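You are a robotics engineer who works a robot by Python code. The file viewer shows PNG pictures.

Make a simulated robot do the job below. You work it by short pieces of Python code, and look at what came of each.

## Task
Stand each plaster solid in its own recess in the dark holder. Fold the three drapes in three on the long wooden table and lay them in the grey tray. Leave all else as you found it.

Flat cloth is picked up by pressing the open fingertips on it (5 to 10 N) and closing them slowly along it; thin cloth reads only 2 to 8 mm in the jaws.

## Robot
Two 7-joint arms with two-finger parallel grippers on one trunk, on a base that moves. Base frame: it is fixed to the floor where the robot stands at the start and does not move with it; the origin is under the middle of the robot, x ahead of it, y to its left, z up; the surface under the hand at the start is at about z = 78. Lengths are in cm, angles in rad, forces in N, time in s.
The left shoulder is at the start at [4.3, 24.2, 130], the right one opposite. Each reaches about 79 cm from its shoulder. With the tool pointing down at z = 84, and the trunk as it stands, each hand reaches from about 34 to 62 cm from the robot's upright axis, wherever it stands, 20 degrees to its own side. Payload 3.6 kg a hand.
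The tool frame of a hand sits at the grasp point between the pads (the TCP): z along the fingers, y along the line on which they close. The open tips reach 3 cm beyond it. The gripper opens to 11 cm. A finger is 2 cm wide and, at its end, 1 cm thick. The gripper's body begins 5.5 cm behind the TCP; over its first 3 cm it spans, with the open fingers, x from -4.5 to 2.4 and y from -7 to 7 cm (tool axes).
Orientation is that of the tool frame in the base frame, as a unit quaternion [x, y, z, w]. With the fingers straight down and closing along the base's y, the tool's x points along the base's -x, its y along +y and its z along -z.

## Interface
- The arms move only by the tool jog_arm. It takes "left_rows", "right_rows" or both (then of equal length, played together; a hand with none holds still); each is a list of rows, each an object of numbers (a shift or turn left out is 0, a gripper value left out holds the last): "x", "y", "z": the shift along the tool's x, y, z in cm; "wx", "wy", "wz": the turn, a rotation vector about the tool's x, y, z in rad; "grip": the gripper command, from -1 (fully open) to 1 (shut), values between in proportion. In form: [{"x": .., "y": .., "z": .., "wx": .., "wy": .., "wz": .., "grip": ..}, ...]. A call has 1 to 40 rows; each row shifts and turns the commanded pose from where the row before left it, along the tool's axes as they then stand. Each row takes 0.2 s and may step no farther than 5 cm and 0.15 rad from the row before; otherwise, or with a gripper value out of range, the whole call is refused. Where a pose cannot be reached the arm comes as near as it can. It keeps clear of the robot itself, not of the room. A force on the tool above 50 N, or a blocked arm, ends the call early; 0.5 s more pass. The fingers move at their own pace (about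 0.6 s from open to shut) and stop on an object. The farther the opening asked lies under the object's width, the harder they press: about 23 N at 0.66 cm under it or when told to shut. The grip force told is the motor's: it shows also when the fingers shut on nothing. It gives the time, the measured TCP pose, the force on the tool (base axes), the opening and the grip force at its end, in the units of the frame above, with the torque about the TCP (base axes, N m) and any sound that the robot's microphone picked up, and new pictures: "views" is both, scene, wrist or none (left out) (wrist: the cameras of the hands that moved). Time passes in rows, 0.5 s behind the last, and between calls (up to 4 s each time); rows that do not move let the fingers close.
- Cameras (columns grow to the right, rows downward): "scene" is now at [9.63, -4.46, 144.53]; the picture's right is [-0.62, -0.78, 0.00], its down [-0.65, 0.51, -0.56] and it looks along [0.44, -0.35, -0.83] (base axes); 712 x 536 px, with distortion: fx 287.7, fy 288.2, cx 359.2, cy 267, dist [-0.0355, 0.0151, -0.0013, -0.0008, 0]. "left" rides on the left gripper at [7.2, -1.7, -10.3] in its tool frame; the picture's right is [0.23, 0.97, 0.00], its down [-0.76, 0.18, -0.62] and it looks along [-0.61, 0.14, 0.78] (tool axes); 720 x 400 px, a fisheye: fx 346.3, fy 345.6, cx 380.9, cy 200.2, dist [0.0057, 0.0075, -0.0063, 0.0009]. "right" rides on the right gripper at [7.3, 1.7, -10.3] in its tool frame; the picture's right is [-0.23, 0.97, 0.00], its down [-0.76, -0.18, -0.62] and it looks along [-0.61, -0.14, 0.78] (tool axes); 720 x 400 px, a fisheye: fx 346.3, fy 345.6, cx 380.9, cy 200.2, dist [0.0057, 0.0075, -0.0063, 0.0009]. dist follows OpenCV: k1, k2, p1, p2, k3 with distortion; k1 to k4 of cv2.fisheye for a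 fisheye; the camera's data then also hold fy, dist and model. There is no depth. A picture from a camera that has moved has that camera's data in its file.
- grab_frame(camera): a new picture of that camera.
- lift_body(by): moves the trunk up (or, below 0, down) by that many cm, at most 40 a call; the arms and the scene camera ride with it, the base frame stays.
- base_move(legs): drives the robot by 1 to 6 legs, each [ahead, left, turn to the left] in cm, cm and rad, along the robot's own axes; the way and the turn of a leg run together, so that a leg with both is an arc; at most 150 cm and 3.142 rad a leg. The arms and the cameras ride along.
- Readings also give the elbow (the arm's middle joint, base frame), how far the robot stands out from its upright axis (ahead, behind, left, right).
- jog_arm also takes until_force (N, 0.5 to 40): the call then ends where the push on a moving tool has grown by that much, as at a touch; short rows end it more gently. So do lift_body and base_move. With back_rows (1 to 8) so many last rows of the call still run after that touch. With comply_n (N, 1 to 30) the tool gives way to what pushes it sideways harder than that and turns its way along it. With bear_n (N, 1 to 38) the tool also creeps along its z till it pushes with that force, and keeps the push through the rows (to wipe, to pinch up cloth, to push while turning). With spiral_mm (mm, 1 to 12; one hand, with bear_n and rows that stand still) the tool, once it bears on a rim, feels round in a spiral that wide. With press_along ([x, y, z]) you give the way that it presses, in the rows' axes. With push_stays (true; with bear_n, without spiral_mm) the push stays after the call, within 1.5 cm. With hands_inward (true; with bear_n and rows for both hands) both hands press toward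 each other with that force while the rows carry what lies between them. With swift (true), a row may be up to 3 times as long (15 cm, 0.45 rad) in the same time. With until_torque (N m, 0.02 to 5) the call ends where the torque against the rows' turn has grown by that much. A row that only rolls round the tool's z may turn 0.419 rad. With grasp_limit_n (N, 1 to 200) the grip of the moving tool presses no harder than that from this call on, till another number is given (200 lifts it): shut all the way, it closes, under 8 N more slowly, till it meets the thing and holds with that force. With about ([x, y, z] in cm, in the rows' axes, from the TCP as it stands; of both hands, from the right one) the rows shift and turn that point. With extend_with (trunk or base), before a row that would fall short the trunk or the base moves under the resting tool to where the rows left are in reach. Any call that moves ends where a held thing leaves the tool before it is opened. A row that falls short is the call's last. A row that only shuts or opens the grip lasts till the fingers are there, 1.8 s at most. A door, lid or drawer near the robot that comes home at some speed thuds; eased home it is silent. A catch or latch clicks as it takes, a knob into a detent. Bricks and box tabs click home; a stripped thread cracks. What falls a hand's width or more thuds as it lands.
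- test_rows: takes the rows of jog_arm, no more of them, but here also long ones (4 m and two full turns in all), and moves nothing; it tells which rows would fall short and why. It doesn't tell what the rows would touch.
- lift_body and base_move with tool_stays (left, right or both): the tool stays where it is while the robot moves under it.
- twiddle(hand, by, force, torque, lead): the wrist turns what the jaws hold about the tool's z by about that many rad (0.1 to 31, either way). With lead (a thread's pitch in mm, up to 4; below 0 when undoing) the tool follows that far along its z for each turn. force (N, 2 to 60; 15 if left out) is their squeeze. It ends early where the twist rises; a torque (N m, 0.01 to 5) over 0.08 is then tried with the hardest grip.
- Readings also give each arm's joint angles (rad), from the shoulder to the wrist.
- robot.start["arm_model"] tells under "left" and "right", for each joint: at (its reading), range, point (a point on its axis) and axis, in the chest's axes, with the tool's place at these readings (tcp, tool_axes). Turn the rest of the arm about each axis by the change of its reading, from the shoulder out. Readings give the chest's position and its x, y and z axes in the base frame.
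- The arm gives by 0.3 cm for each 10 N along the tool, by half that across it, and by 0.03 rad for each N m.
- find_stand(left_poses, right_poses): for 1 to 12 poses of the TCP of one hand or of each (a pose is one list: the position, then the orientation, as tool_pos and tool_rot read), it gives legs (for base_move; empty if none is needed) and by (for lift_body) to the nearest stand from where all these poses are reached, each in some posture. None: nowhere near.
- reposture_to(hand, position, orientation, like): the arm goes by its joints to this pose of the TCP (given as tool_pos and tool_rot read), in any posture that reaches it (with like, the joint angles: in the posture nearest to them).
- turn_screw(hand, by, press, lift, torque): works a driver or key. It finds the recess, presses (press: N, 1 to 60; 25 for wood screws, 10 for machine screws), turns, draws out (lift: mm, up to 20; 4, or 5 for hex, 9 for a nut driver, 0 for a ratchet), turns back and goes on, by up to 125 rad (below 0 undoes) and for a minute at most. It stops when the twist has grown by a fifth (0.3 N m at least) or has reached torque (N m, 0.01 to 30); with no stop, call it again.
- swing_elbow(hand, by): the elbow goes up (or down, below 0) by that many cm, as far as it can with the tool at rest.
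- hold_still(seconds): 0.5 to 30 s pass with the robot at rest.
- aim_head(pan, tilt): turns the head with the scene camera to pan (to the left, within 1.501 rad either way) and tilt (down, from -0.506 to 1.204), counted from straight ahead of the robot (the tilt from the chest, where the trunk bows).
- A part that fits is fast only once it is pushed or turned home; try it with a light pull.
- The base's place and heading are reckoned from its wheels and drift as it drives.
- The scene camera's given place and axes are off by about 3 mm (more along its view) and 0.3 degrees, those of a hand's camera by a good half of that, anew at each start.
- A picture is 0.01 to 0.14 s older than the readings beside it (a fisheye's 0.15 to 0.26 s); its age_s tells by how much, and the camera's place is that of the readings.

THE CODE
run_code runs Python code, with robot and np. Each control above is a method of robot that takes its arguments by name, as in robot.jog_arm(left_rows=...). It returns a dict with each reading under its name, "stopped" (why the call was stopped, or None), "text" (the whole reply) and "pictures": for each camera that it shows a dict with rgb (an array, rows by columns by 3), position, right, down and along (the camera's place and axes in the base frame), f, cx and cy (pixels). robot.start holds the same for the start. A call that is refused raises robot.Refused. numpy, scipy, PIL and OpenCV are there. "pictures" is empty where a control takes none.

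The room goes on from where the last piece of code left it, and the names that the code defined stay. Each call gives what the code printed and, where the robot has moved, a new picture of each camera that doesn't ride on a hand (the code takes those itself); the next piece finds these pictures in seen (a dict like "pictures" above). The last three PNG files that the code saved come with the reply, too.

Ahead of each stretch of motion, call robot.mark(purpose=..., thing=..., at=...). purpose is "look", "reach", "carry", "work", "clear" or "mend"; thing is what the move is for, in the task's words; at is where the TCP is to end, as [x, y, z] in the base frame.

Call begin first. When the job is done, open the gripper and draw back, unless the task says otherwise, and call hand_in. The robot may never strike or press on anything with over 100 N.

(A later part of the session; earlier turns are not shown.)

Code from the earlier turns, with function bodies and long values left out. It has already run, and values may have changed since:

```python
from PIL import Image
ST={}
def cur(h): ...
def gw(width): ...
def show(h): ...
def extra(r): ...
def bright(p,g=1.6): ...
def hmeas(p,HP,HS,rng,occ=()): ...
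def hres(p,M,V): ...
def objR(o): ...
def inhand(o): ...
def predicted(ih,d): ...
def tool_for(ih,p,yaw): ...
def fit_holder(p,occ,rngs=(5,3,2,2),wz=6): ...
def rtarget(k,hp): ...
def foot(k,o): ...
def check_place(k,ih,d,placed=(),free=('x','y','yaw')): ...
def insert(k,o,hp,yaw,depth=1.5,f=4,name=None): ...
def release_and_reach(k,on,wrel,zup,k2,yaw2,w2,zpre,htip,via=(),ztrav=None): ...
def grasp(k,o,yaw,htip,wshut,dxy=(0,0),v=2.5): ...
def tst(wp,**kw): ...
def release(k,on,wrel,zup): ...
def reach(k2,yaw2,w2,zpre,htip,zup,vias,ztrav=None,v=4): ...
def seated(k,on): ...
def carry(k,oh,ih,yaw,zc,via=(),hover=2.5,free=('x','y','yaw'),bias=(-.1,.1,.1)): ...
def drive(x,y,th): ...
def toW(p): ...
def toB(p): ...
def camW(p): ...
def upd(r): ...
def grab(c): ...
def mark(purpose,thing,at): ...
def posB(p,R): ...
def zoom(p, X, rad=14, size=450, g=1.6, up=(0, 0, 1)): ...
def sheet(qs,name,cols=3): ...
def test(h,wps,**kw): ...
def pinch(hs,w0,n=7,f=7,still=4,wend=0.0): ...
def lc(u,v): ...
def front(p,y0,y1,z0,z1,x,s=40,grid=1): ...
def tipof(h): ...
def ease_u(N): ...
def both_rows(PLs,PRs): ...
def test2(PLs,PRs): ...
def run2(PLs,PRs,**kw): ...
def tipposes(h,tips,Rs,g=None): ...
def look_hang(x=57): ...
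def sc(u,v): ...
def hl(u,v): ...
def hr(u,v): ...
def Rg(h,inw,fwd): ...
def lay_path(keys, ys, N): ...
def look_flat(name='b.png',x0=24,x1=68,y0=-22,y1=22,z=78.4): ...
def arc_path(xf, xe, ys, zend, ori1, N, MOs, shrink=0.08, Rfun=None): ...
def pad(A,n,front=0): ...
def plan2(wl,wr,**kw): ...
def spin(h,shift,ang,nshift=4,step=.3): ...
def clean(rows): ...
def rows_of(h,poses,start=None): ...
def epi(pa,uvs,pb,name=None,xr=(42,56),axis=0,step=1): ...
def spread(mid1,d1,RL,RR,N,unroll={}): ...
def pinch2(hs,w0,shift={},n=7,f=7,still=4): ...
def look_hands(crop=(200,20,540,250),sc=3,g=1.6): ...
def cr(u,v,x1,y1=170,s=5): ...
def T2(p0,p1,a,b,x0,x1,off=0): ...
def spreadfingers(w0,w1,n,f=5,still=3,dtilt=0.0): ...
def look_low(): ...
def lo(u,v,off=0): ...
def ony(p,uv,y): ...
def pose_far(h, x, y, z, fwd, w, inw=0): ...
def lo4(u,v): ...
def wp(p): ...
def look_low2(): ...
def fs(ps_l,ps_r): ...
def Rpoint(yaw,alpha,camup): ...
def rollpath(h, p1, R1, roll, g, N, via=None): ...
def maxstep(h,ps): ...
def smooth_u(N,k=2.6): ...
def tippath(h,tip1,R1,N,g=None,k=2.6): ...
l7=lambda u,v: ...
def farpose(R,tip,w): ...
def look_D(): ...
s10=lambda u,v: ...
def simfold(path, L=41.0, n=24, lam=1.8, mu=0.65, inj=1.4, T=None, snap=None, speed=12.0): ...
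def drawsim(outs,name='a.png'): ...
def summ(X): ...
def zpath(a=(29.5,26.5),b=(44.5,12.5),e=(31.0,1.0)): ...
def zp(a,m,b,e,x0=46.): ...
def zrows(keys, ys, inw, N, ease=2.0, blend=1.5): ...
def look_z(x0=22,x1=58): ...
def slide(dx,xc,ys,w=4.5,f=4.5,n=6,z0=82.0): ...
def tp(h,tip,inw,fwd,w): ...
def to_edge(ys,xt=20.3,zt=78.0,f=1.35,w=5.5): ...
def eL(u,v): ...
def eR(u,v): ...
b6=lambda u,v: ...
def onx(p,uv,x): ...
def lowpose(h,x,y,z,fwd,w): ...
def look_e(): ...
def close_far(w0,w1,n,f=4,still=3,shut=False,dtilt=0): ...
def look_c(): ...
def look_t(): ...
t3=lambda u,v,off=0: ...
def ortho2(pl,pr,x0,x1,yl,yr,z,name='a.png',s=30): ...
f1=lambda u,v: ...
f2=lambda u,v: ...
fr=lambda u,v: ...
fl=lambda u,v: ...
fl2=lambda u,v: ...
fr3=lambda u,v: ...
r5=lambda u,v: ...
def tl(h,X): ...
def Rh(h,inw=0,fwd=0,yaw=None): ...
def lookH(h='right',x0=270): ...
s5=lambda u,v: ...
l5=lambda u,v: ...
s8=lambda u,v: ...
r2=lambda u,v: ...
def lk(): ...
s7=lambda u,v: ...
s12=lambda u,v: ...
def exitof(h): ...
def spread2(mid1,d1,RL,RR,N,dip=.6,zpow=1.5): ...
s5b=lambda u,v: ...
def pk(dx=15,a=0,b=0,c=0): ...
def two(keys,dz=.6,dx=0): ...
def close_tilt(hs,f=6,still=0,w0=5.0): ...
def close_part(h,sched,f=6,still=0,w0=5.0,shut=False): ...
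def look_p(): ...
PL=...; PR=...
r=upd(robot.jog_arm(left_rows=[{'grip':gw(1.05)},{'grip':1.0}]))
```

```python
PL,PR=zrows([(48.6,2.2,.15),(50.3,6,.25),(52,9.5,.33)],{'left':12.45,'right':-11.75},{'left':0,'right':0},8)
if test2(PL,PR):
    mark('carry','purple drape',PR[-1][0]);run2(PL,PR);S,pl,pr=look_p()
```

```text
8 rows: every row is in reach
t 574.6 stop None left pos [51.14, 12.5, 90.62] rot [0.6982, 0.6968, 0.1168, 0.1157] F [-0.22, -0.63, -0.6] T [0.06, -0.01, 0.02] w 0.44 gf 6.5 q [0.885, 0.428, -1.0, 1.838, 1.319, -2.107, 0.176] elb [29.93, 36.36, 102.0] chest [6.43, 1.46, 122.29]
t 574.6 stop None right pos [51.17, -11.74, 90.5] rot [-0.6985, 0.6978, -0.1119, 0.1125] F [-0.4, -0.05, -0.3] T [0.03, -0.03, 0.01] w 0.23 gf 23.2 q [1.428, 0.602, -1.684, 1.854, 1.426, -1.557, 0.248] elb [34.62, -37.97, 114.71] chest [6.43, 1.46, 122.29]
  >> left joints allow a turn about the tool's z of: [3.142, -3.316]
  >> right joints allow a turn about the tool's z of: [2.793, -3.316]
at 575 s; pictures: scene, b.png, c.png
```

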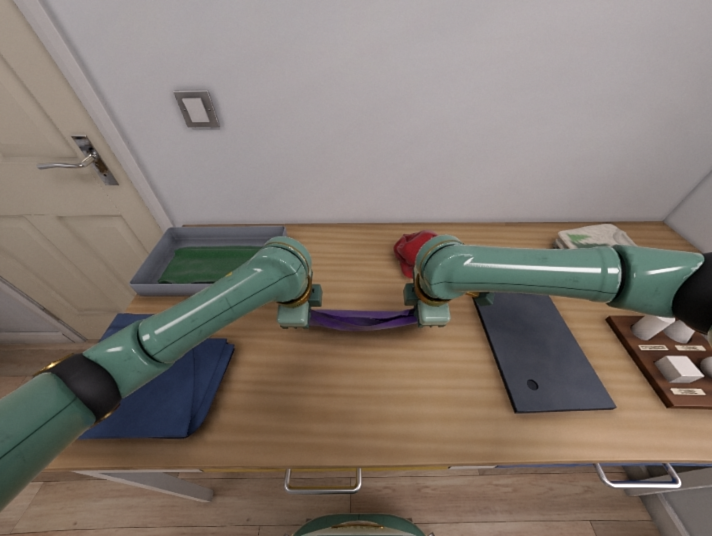

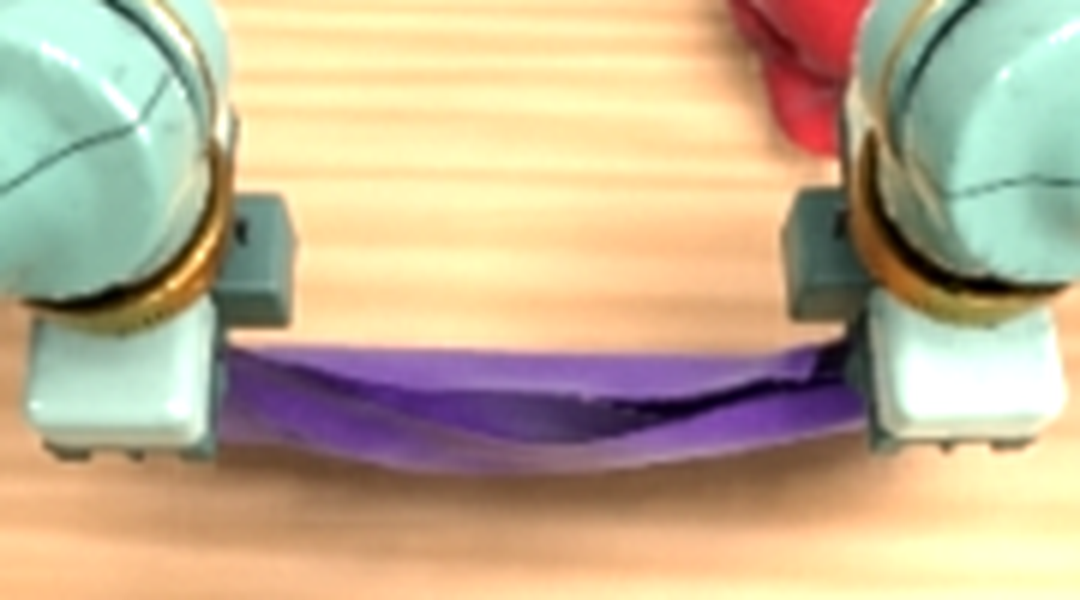

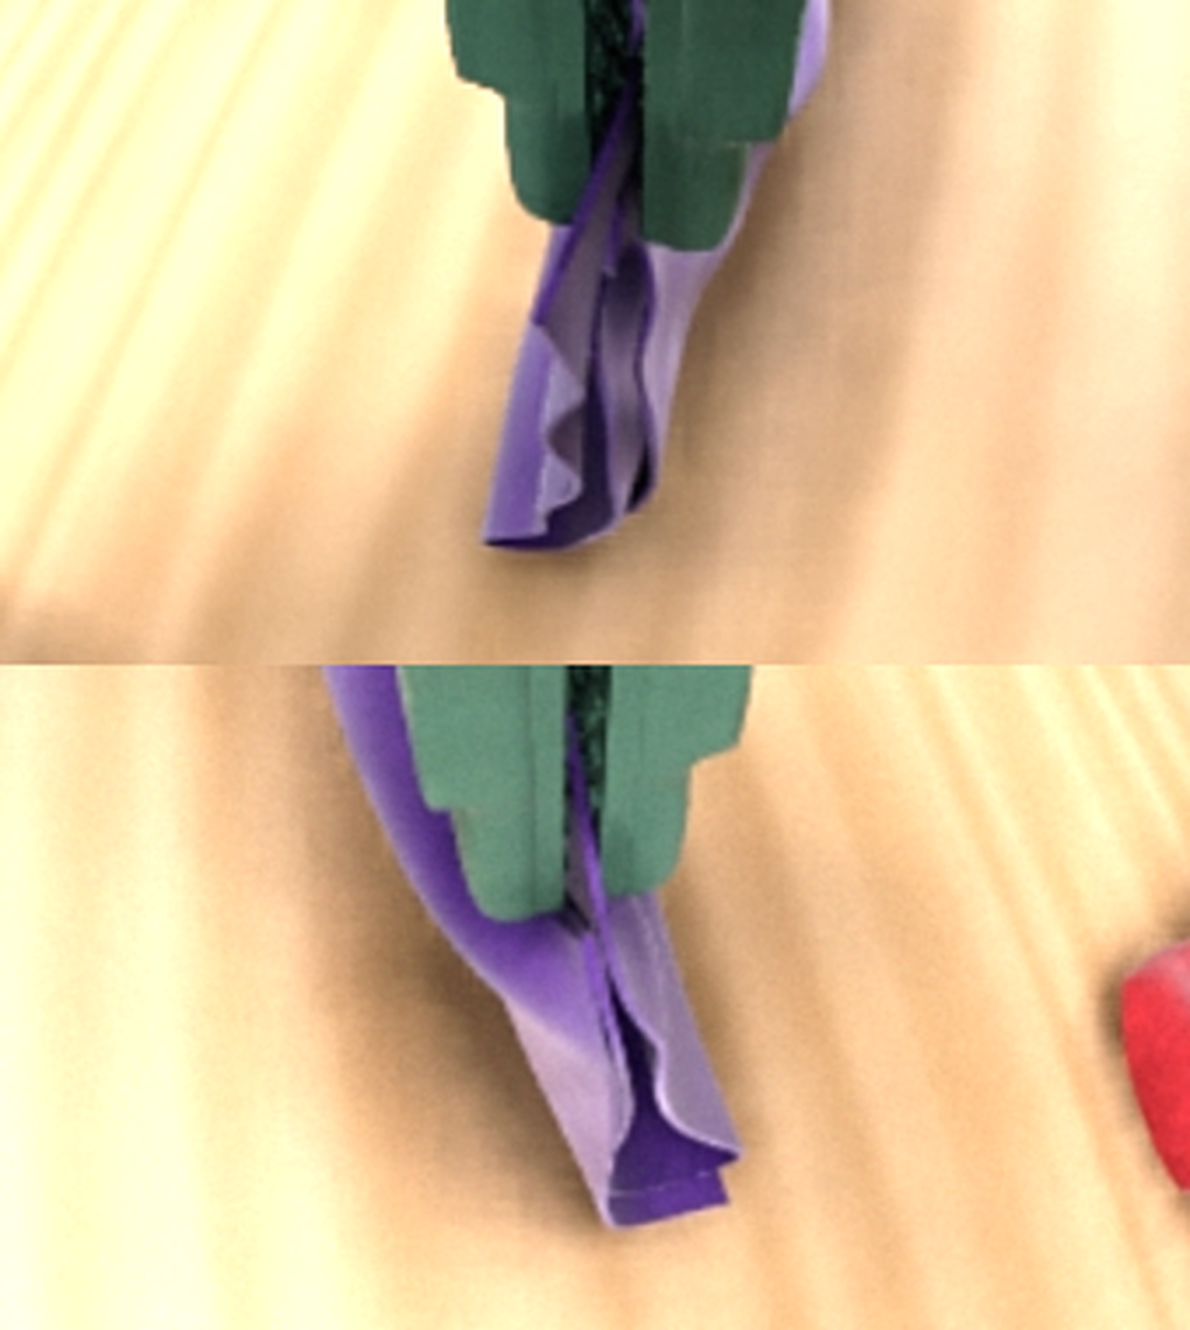

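```python
PL,PR=zrows([(54.5,14,.42),(59,20.5,.55)],{'left':12.4,'right':-11.7},{'left':0,'right':0},8)
if test2(PL,PR):
    mark('carry','purple drape',PR[-1][0]+[.9,40.8,0]);run2(PL,PR);S,pl,pr=look_p()
    Image.fromarray(front(bright(S,2),-18,20,80,104,58.5,s=28,grid=2)).save('a.png')
```

```text
8 rows: every row is in reach
t 576.8 stop None left pos [57.37, 12.39, 101.35] rot [0.6801, 0.6816, 0.1908, 0.191] F [-0.63, -0.59, -0.7] T [0.06, -0.07, 0.04] w 0.42 gf 6.2 q [1.072, 0.384, -0.923, 1.819, 1.321, -2.175, 0.157] elb [33.72, 35.14, 106.21] chest [6.43, 1.47, 122.22]
t 576.8 stop None right pos [57.41, -11.66, 101.44] rot [-0.6815, 0.6782, -0.1959, 0.1931] F [-0.67, -0.29, -0.4] T [0.04, -0.07, 0.02] w 0.23 gf 23.1 q [1.593, 0.602, -1.592, 1.852, 1.424, -1.63, 0.236] elb [35.51, -37.97, 119.4] chest [6.43, 1.47, 122.22]
  >> left joints allow a turn about the tool's z of: [3.142, -3.491]
  >> right joints allow a turn about the tool's z of: [2.793, -3.142]
at 578 s; pictures: scene, b.png, c.png, a.png
```

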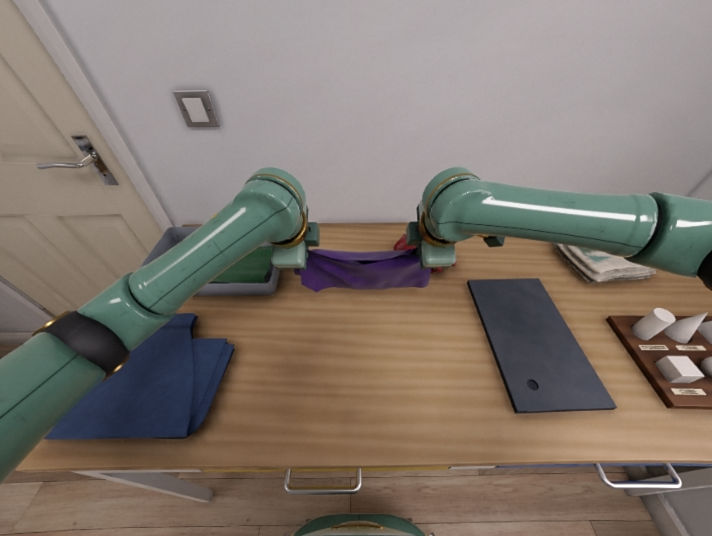

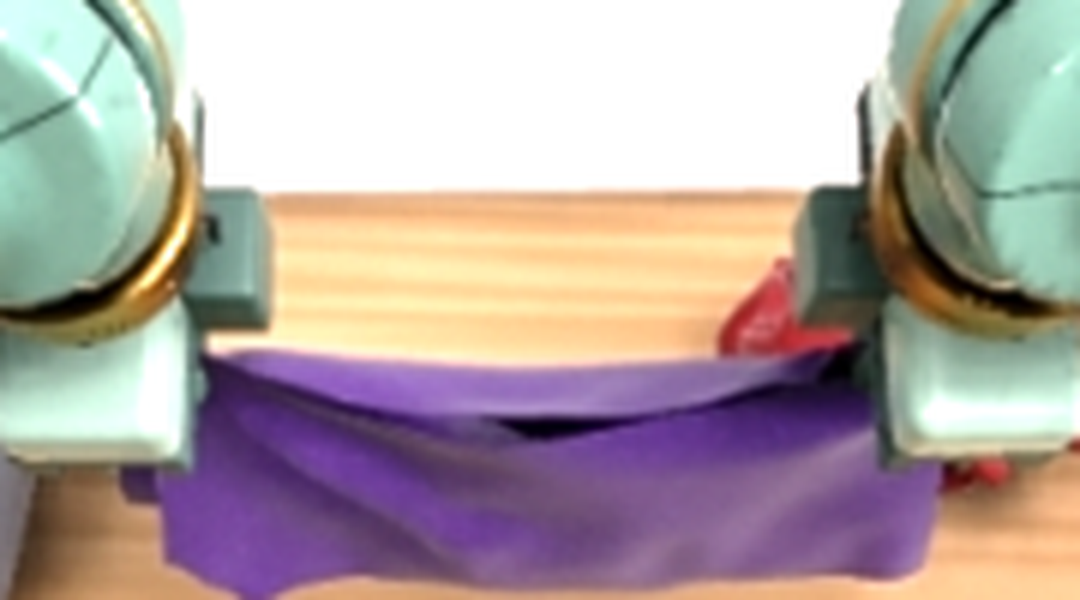

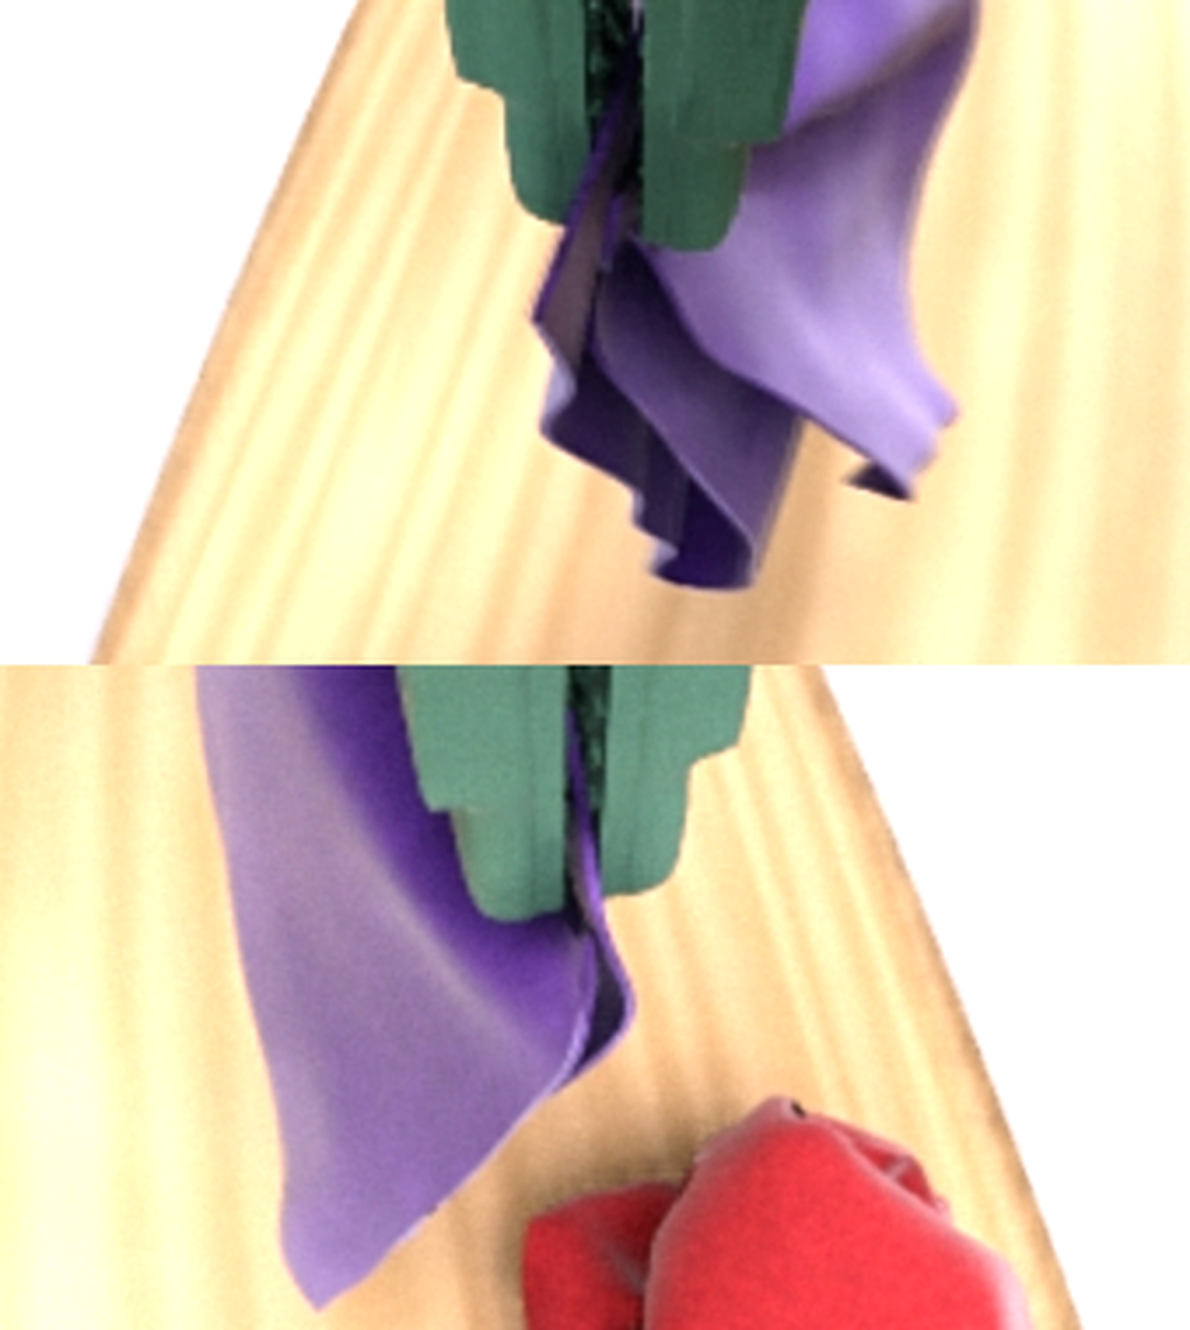

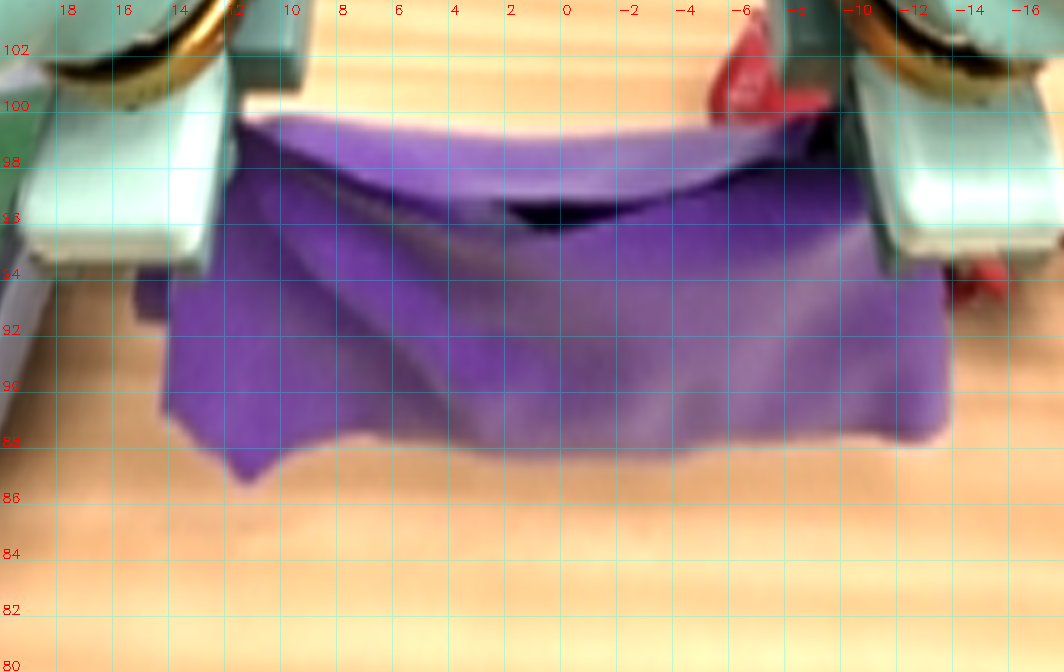

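```python
mark('carry','purple drape',[58.3,29.1,101.4])
r=upd(robot.base_move(legs=drive(3,42,0)));extra(r);print(ST['robot x, y, heading'])
r=upd(robot.lift_body(by=-8,tool_stays='both'));extra(r);show('left');show('right')
S,pl,pr=look_t();ortho2(pl,pr,62,90,(41,60),(23,42),79.3)
```

```text
[3.5, 41.85, -0.004]
t 582.5 stop None left pos [58.46, 52.64, 101.42] rot [0.6812, 0.6807, 0.1898, 0.1911] F [-0.85, -0.41, -0.5] T [0.04, -0.09, 0.03] w 0.42 gf 6.6 q [1.337, 0.412, -0.929, 1.932, 1.719, -2.466, 0.464] elb [39.74, 76.27, 103.31] chest [10.08, 41.78, 114.23]
t 582.5 stop None right pos [58.36, 28.63, 101.5] rot [-0.6816, 0.6783, -0.1949, 0.1931] F [-0.74, -0.5, -0.3] T [0.06, -0.07, 0.04] w 0.23 gf 22.9 q [1.827, 0.634, -1.525, 1.965, 1.677, -1.808, 0.33] elb [38.64, 1.4, 115.82] chest [10.08, 41.78, 114.23]
at 583 s; pictures: scene, c.png, b.png, a.png
```

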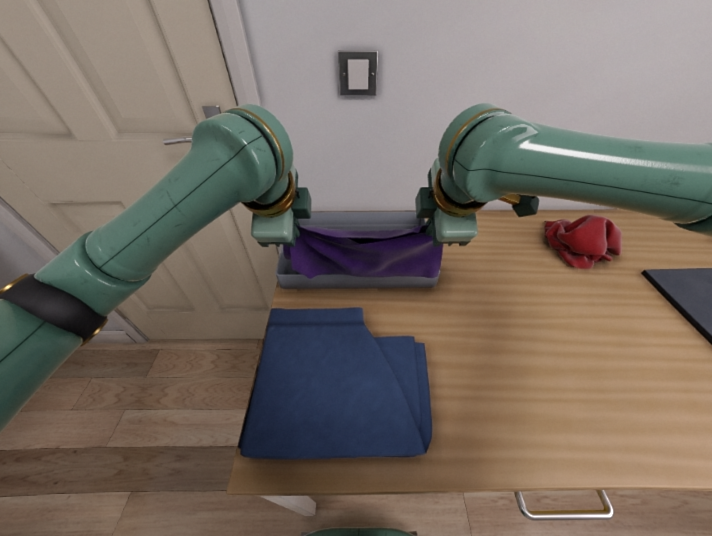

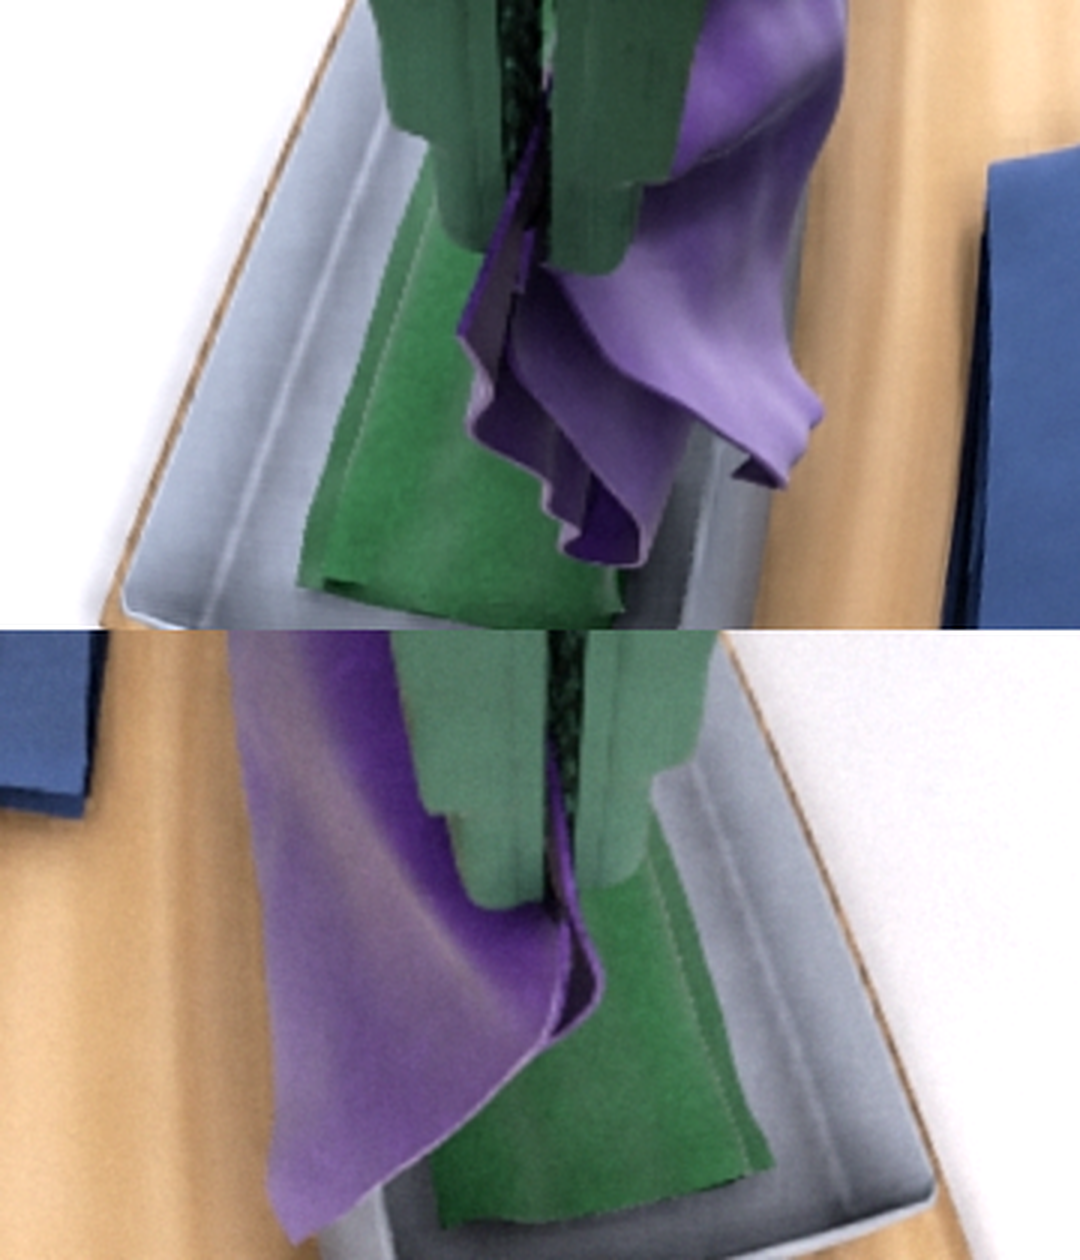

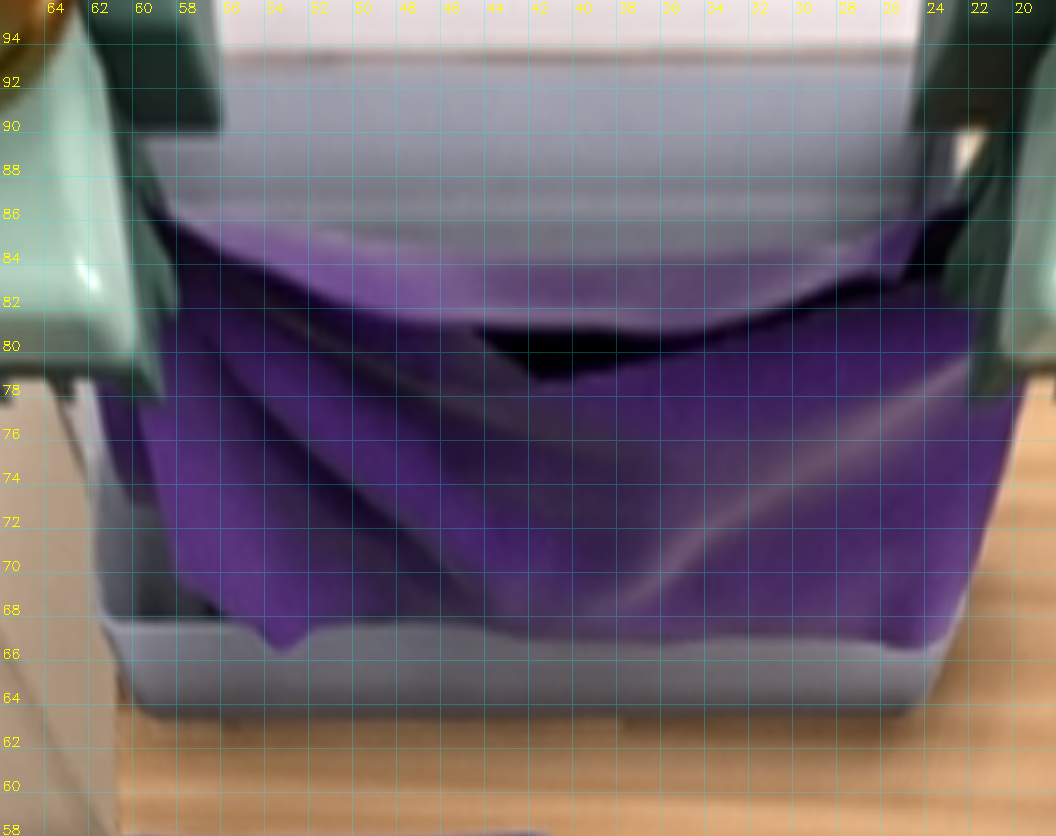

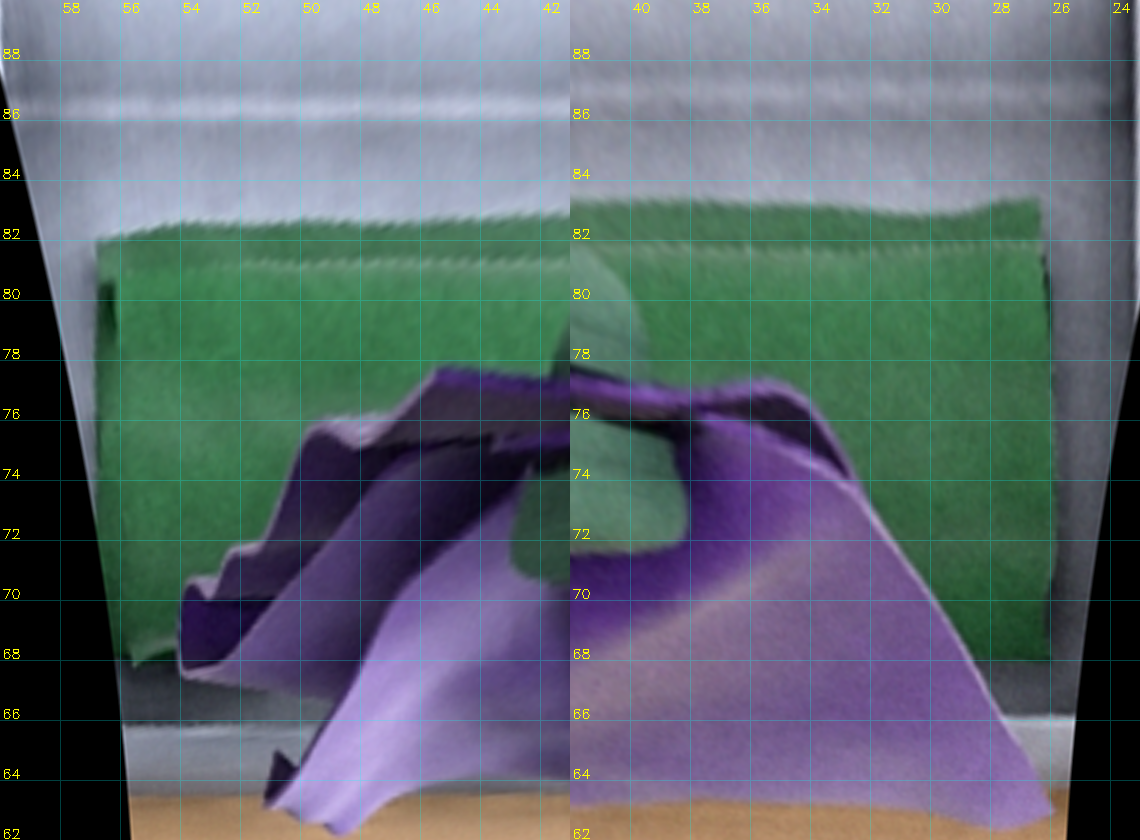

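```python
k1=[(74,20,.8),(83.8,17,.9),(84.1,14.0,.9),(78.8,11.4,.7),(76.8,9.5,.6)];k2=[(73.7,6.0,.5),(72,3.5,.45),(71.5,2.6,.45)]
o=simfold([(x,z-1.2,f) for x,z,f in k1[1:]+k2],L=14.4,n=10,inj=2.2);print([summ(o[i]) for i in(3,-1)])
yt={'left':53.45,'right':29.35}
PL,PR=zrows(k1,yt,{'left':0,'right':0},20)
print(maxstep('left',PL))
if test2(PL,PR):
    mark('carry','purple drape',PR[-1][0]);run2(PL,PR)
    S,pl,pr=look_t();ortho2(pl,pr,62,90,(41,60),(23,42),79.8)
```

```text
[('edge 75.6', 'turns', [], 'end 82.8', 'maxz 7.5'), ('edge 70.5', 'turns', [], 'end 82.9', 'maxz 0.7')]
(np.float64(0.06741175708752804), np.float64(1.8693208781367543))
20 rows: every row is in reach
t 587.2 stop None left pos [75.14, 53.5, 90.21] rot [0.6758, 0.6745, 0.2092, 0.2109] F [-0.37, -0.25, -0.5] T [0.02, -0.07, 0.02] w 0.42 gf 6.6 q [1.288, 0.188, -0.904, 1.1, 0.976, -1.573, -0.433] elb [40.54, 69.5, 101.19] chest [10.13, 41.79, 114.18]
t 587.2 stop None right pos [75.05, 29.28, 90.15] rot [-0.6736, 0.6769, -0.2088, 0.2111] F [-0.67, -0.29, -0.4] T [0.04, -0.12, 0.03] w 0.23 gf 23.3 q [1.567, 0.307, -1.485, 1.107, 1.288, -1.306, -0.281] elb [41.97, 10.78, 108.09] chest [10.13, 41.79, 114.18]
  >> left joints allow a turn about the tool's z of: [2.618, -4.014]
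  >> right joints allow a turn about the tool's z of: [4.014, -2.618]
at 588 s; pictures: scene, c.png, b.png, a.png
```

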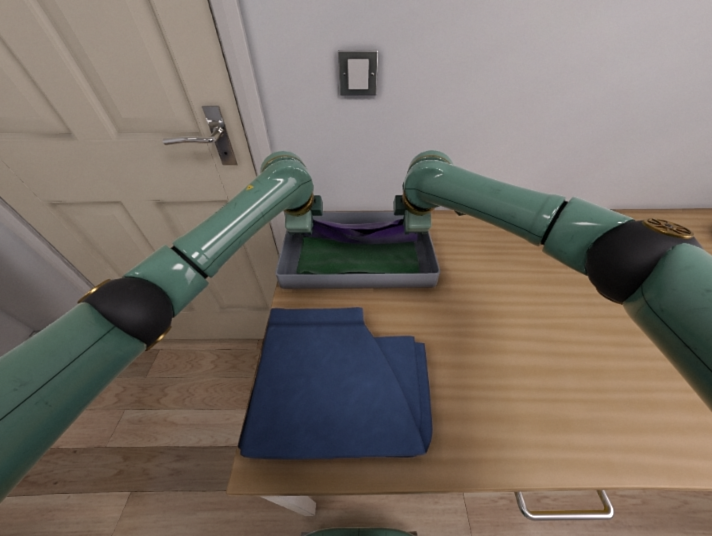

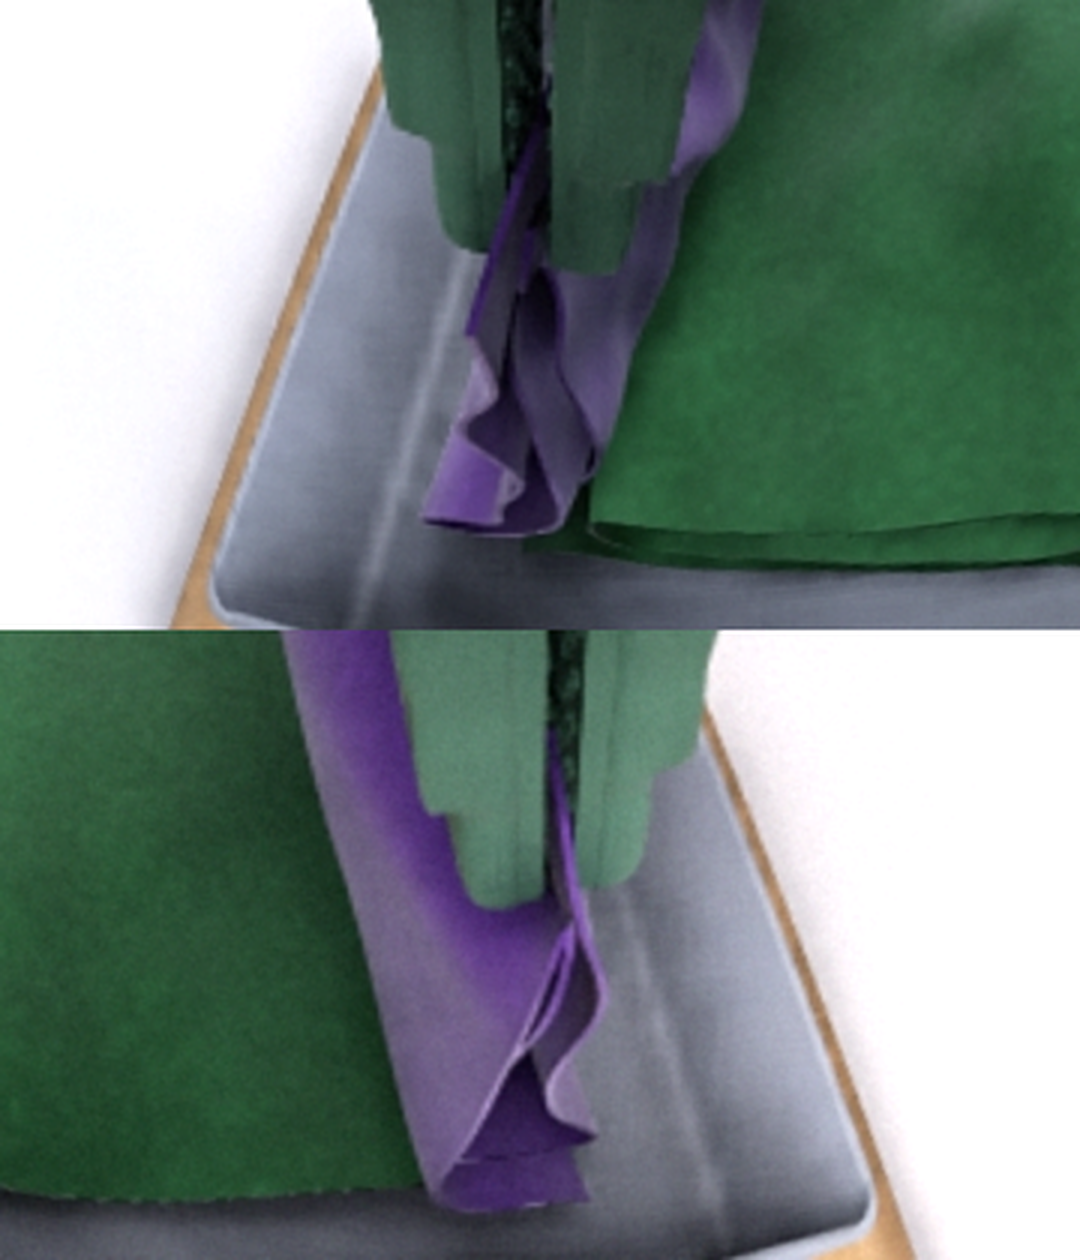

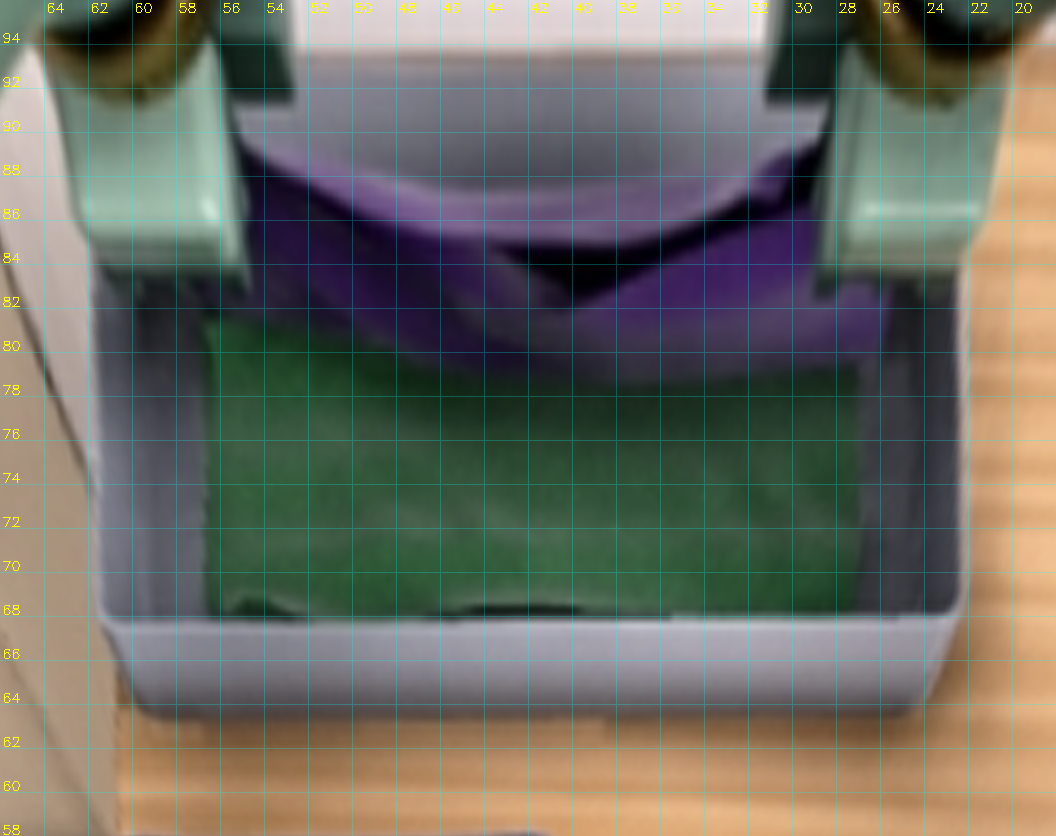

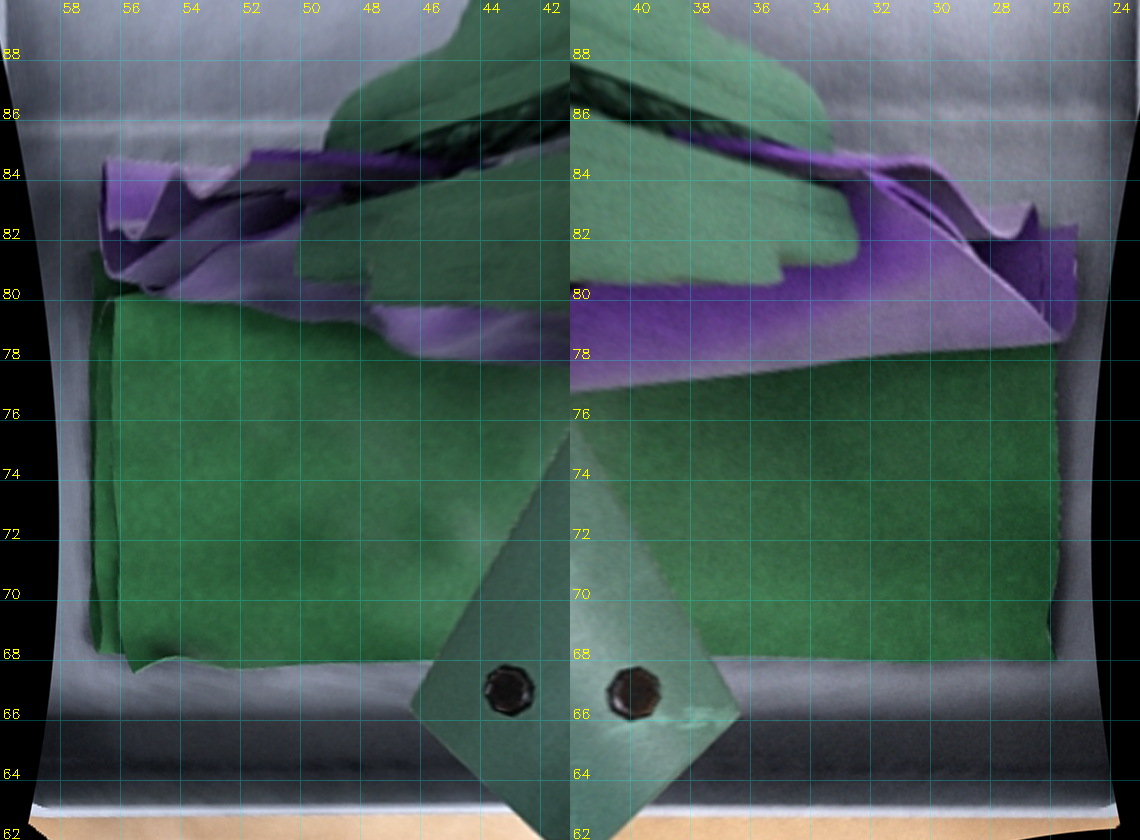

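```python
k2={'left':[(74.2,6.0,.5),(72.7,3.5,.45),(72.2,2.6,.45)],'right':[(73.7,6.0,.5),(72.2,3.5,.45),(71.7,2.6,.45)]}
PL,PR=zrows(k2,{'left':53.55,'right':29.3},{'left':0,'right':0},8)
if test2(PL,PR):
    mark('carry','purple drape',PR[-1][0]);run2(PL,PR)
    S,pl,pr=look_t();ortho2(pl,pr,62,90,(41,60),(23,42),80.0)
```

```text
8 rows: every row is in reach
t 589.8 stop None left pos [70.89, 53.47, 83.64] rot [0.6873, 0.6908, 0.1586, 0.159] F [-0.28, -0.14, -0.4] T [0.02, -0.06, 0.0] w 0.42 gf 6.4 q [1.175, 0.206, -0.911, 1.15, 1.038, -1.653, -0.379] elb [38.87, 69.97, 98.11] chest [10.15, 41.79, 114.17]
t 589.8 stop None right pos [70.45, 29.21, 83.59] rot [-0.6901, 0.6885, -0.1581, 0.1576] F [-0.48, -0.16, -0.2] T [0.03, -0.11, 0.02] w 0.21 gf 22.8 q [1.471, 0.34, -1.506, 1.18, 1.349, -1.361, -0.241] elb [41.08, 9.87, 105.3] chest [10.15, 41.79, 114.17]
  >> left joints allow a turn about the tool's z of: [2.618, -4.014]
  >> right joints allow a turn about the tool's z of: [3.316, -2.793]
at 590 s; pictures: scene, c.png, b.png, a.png
```

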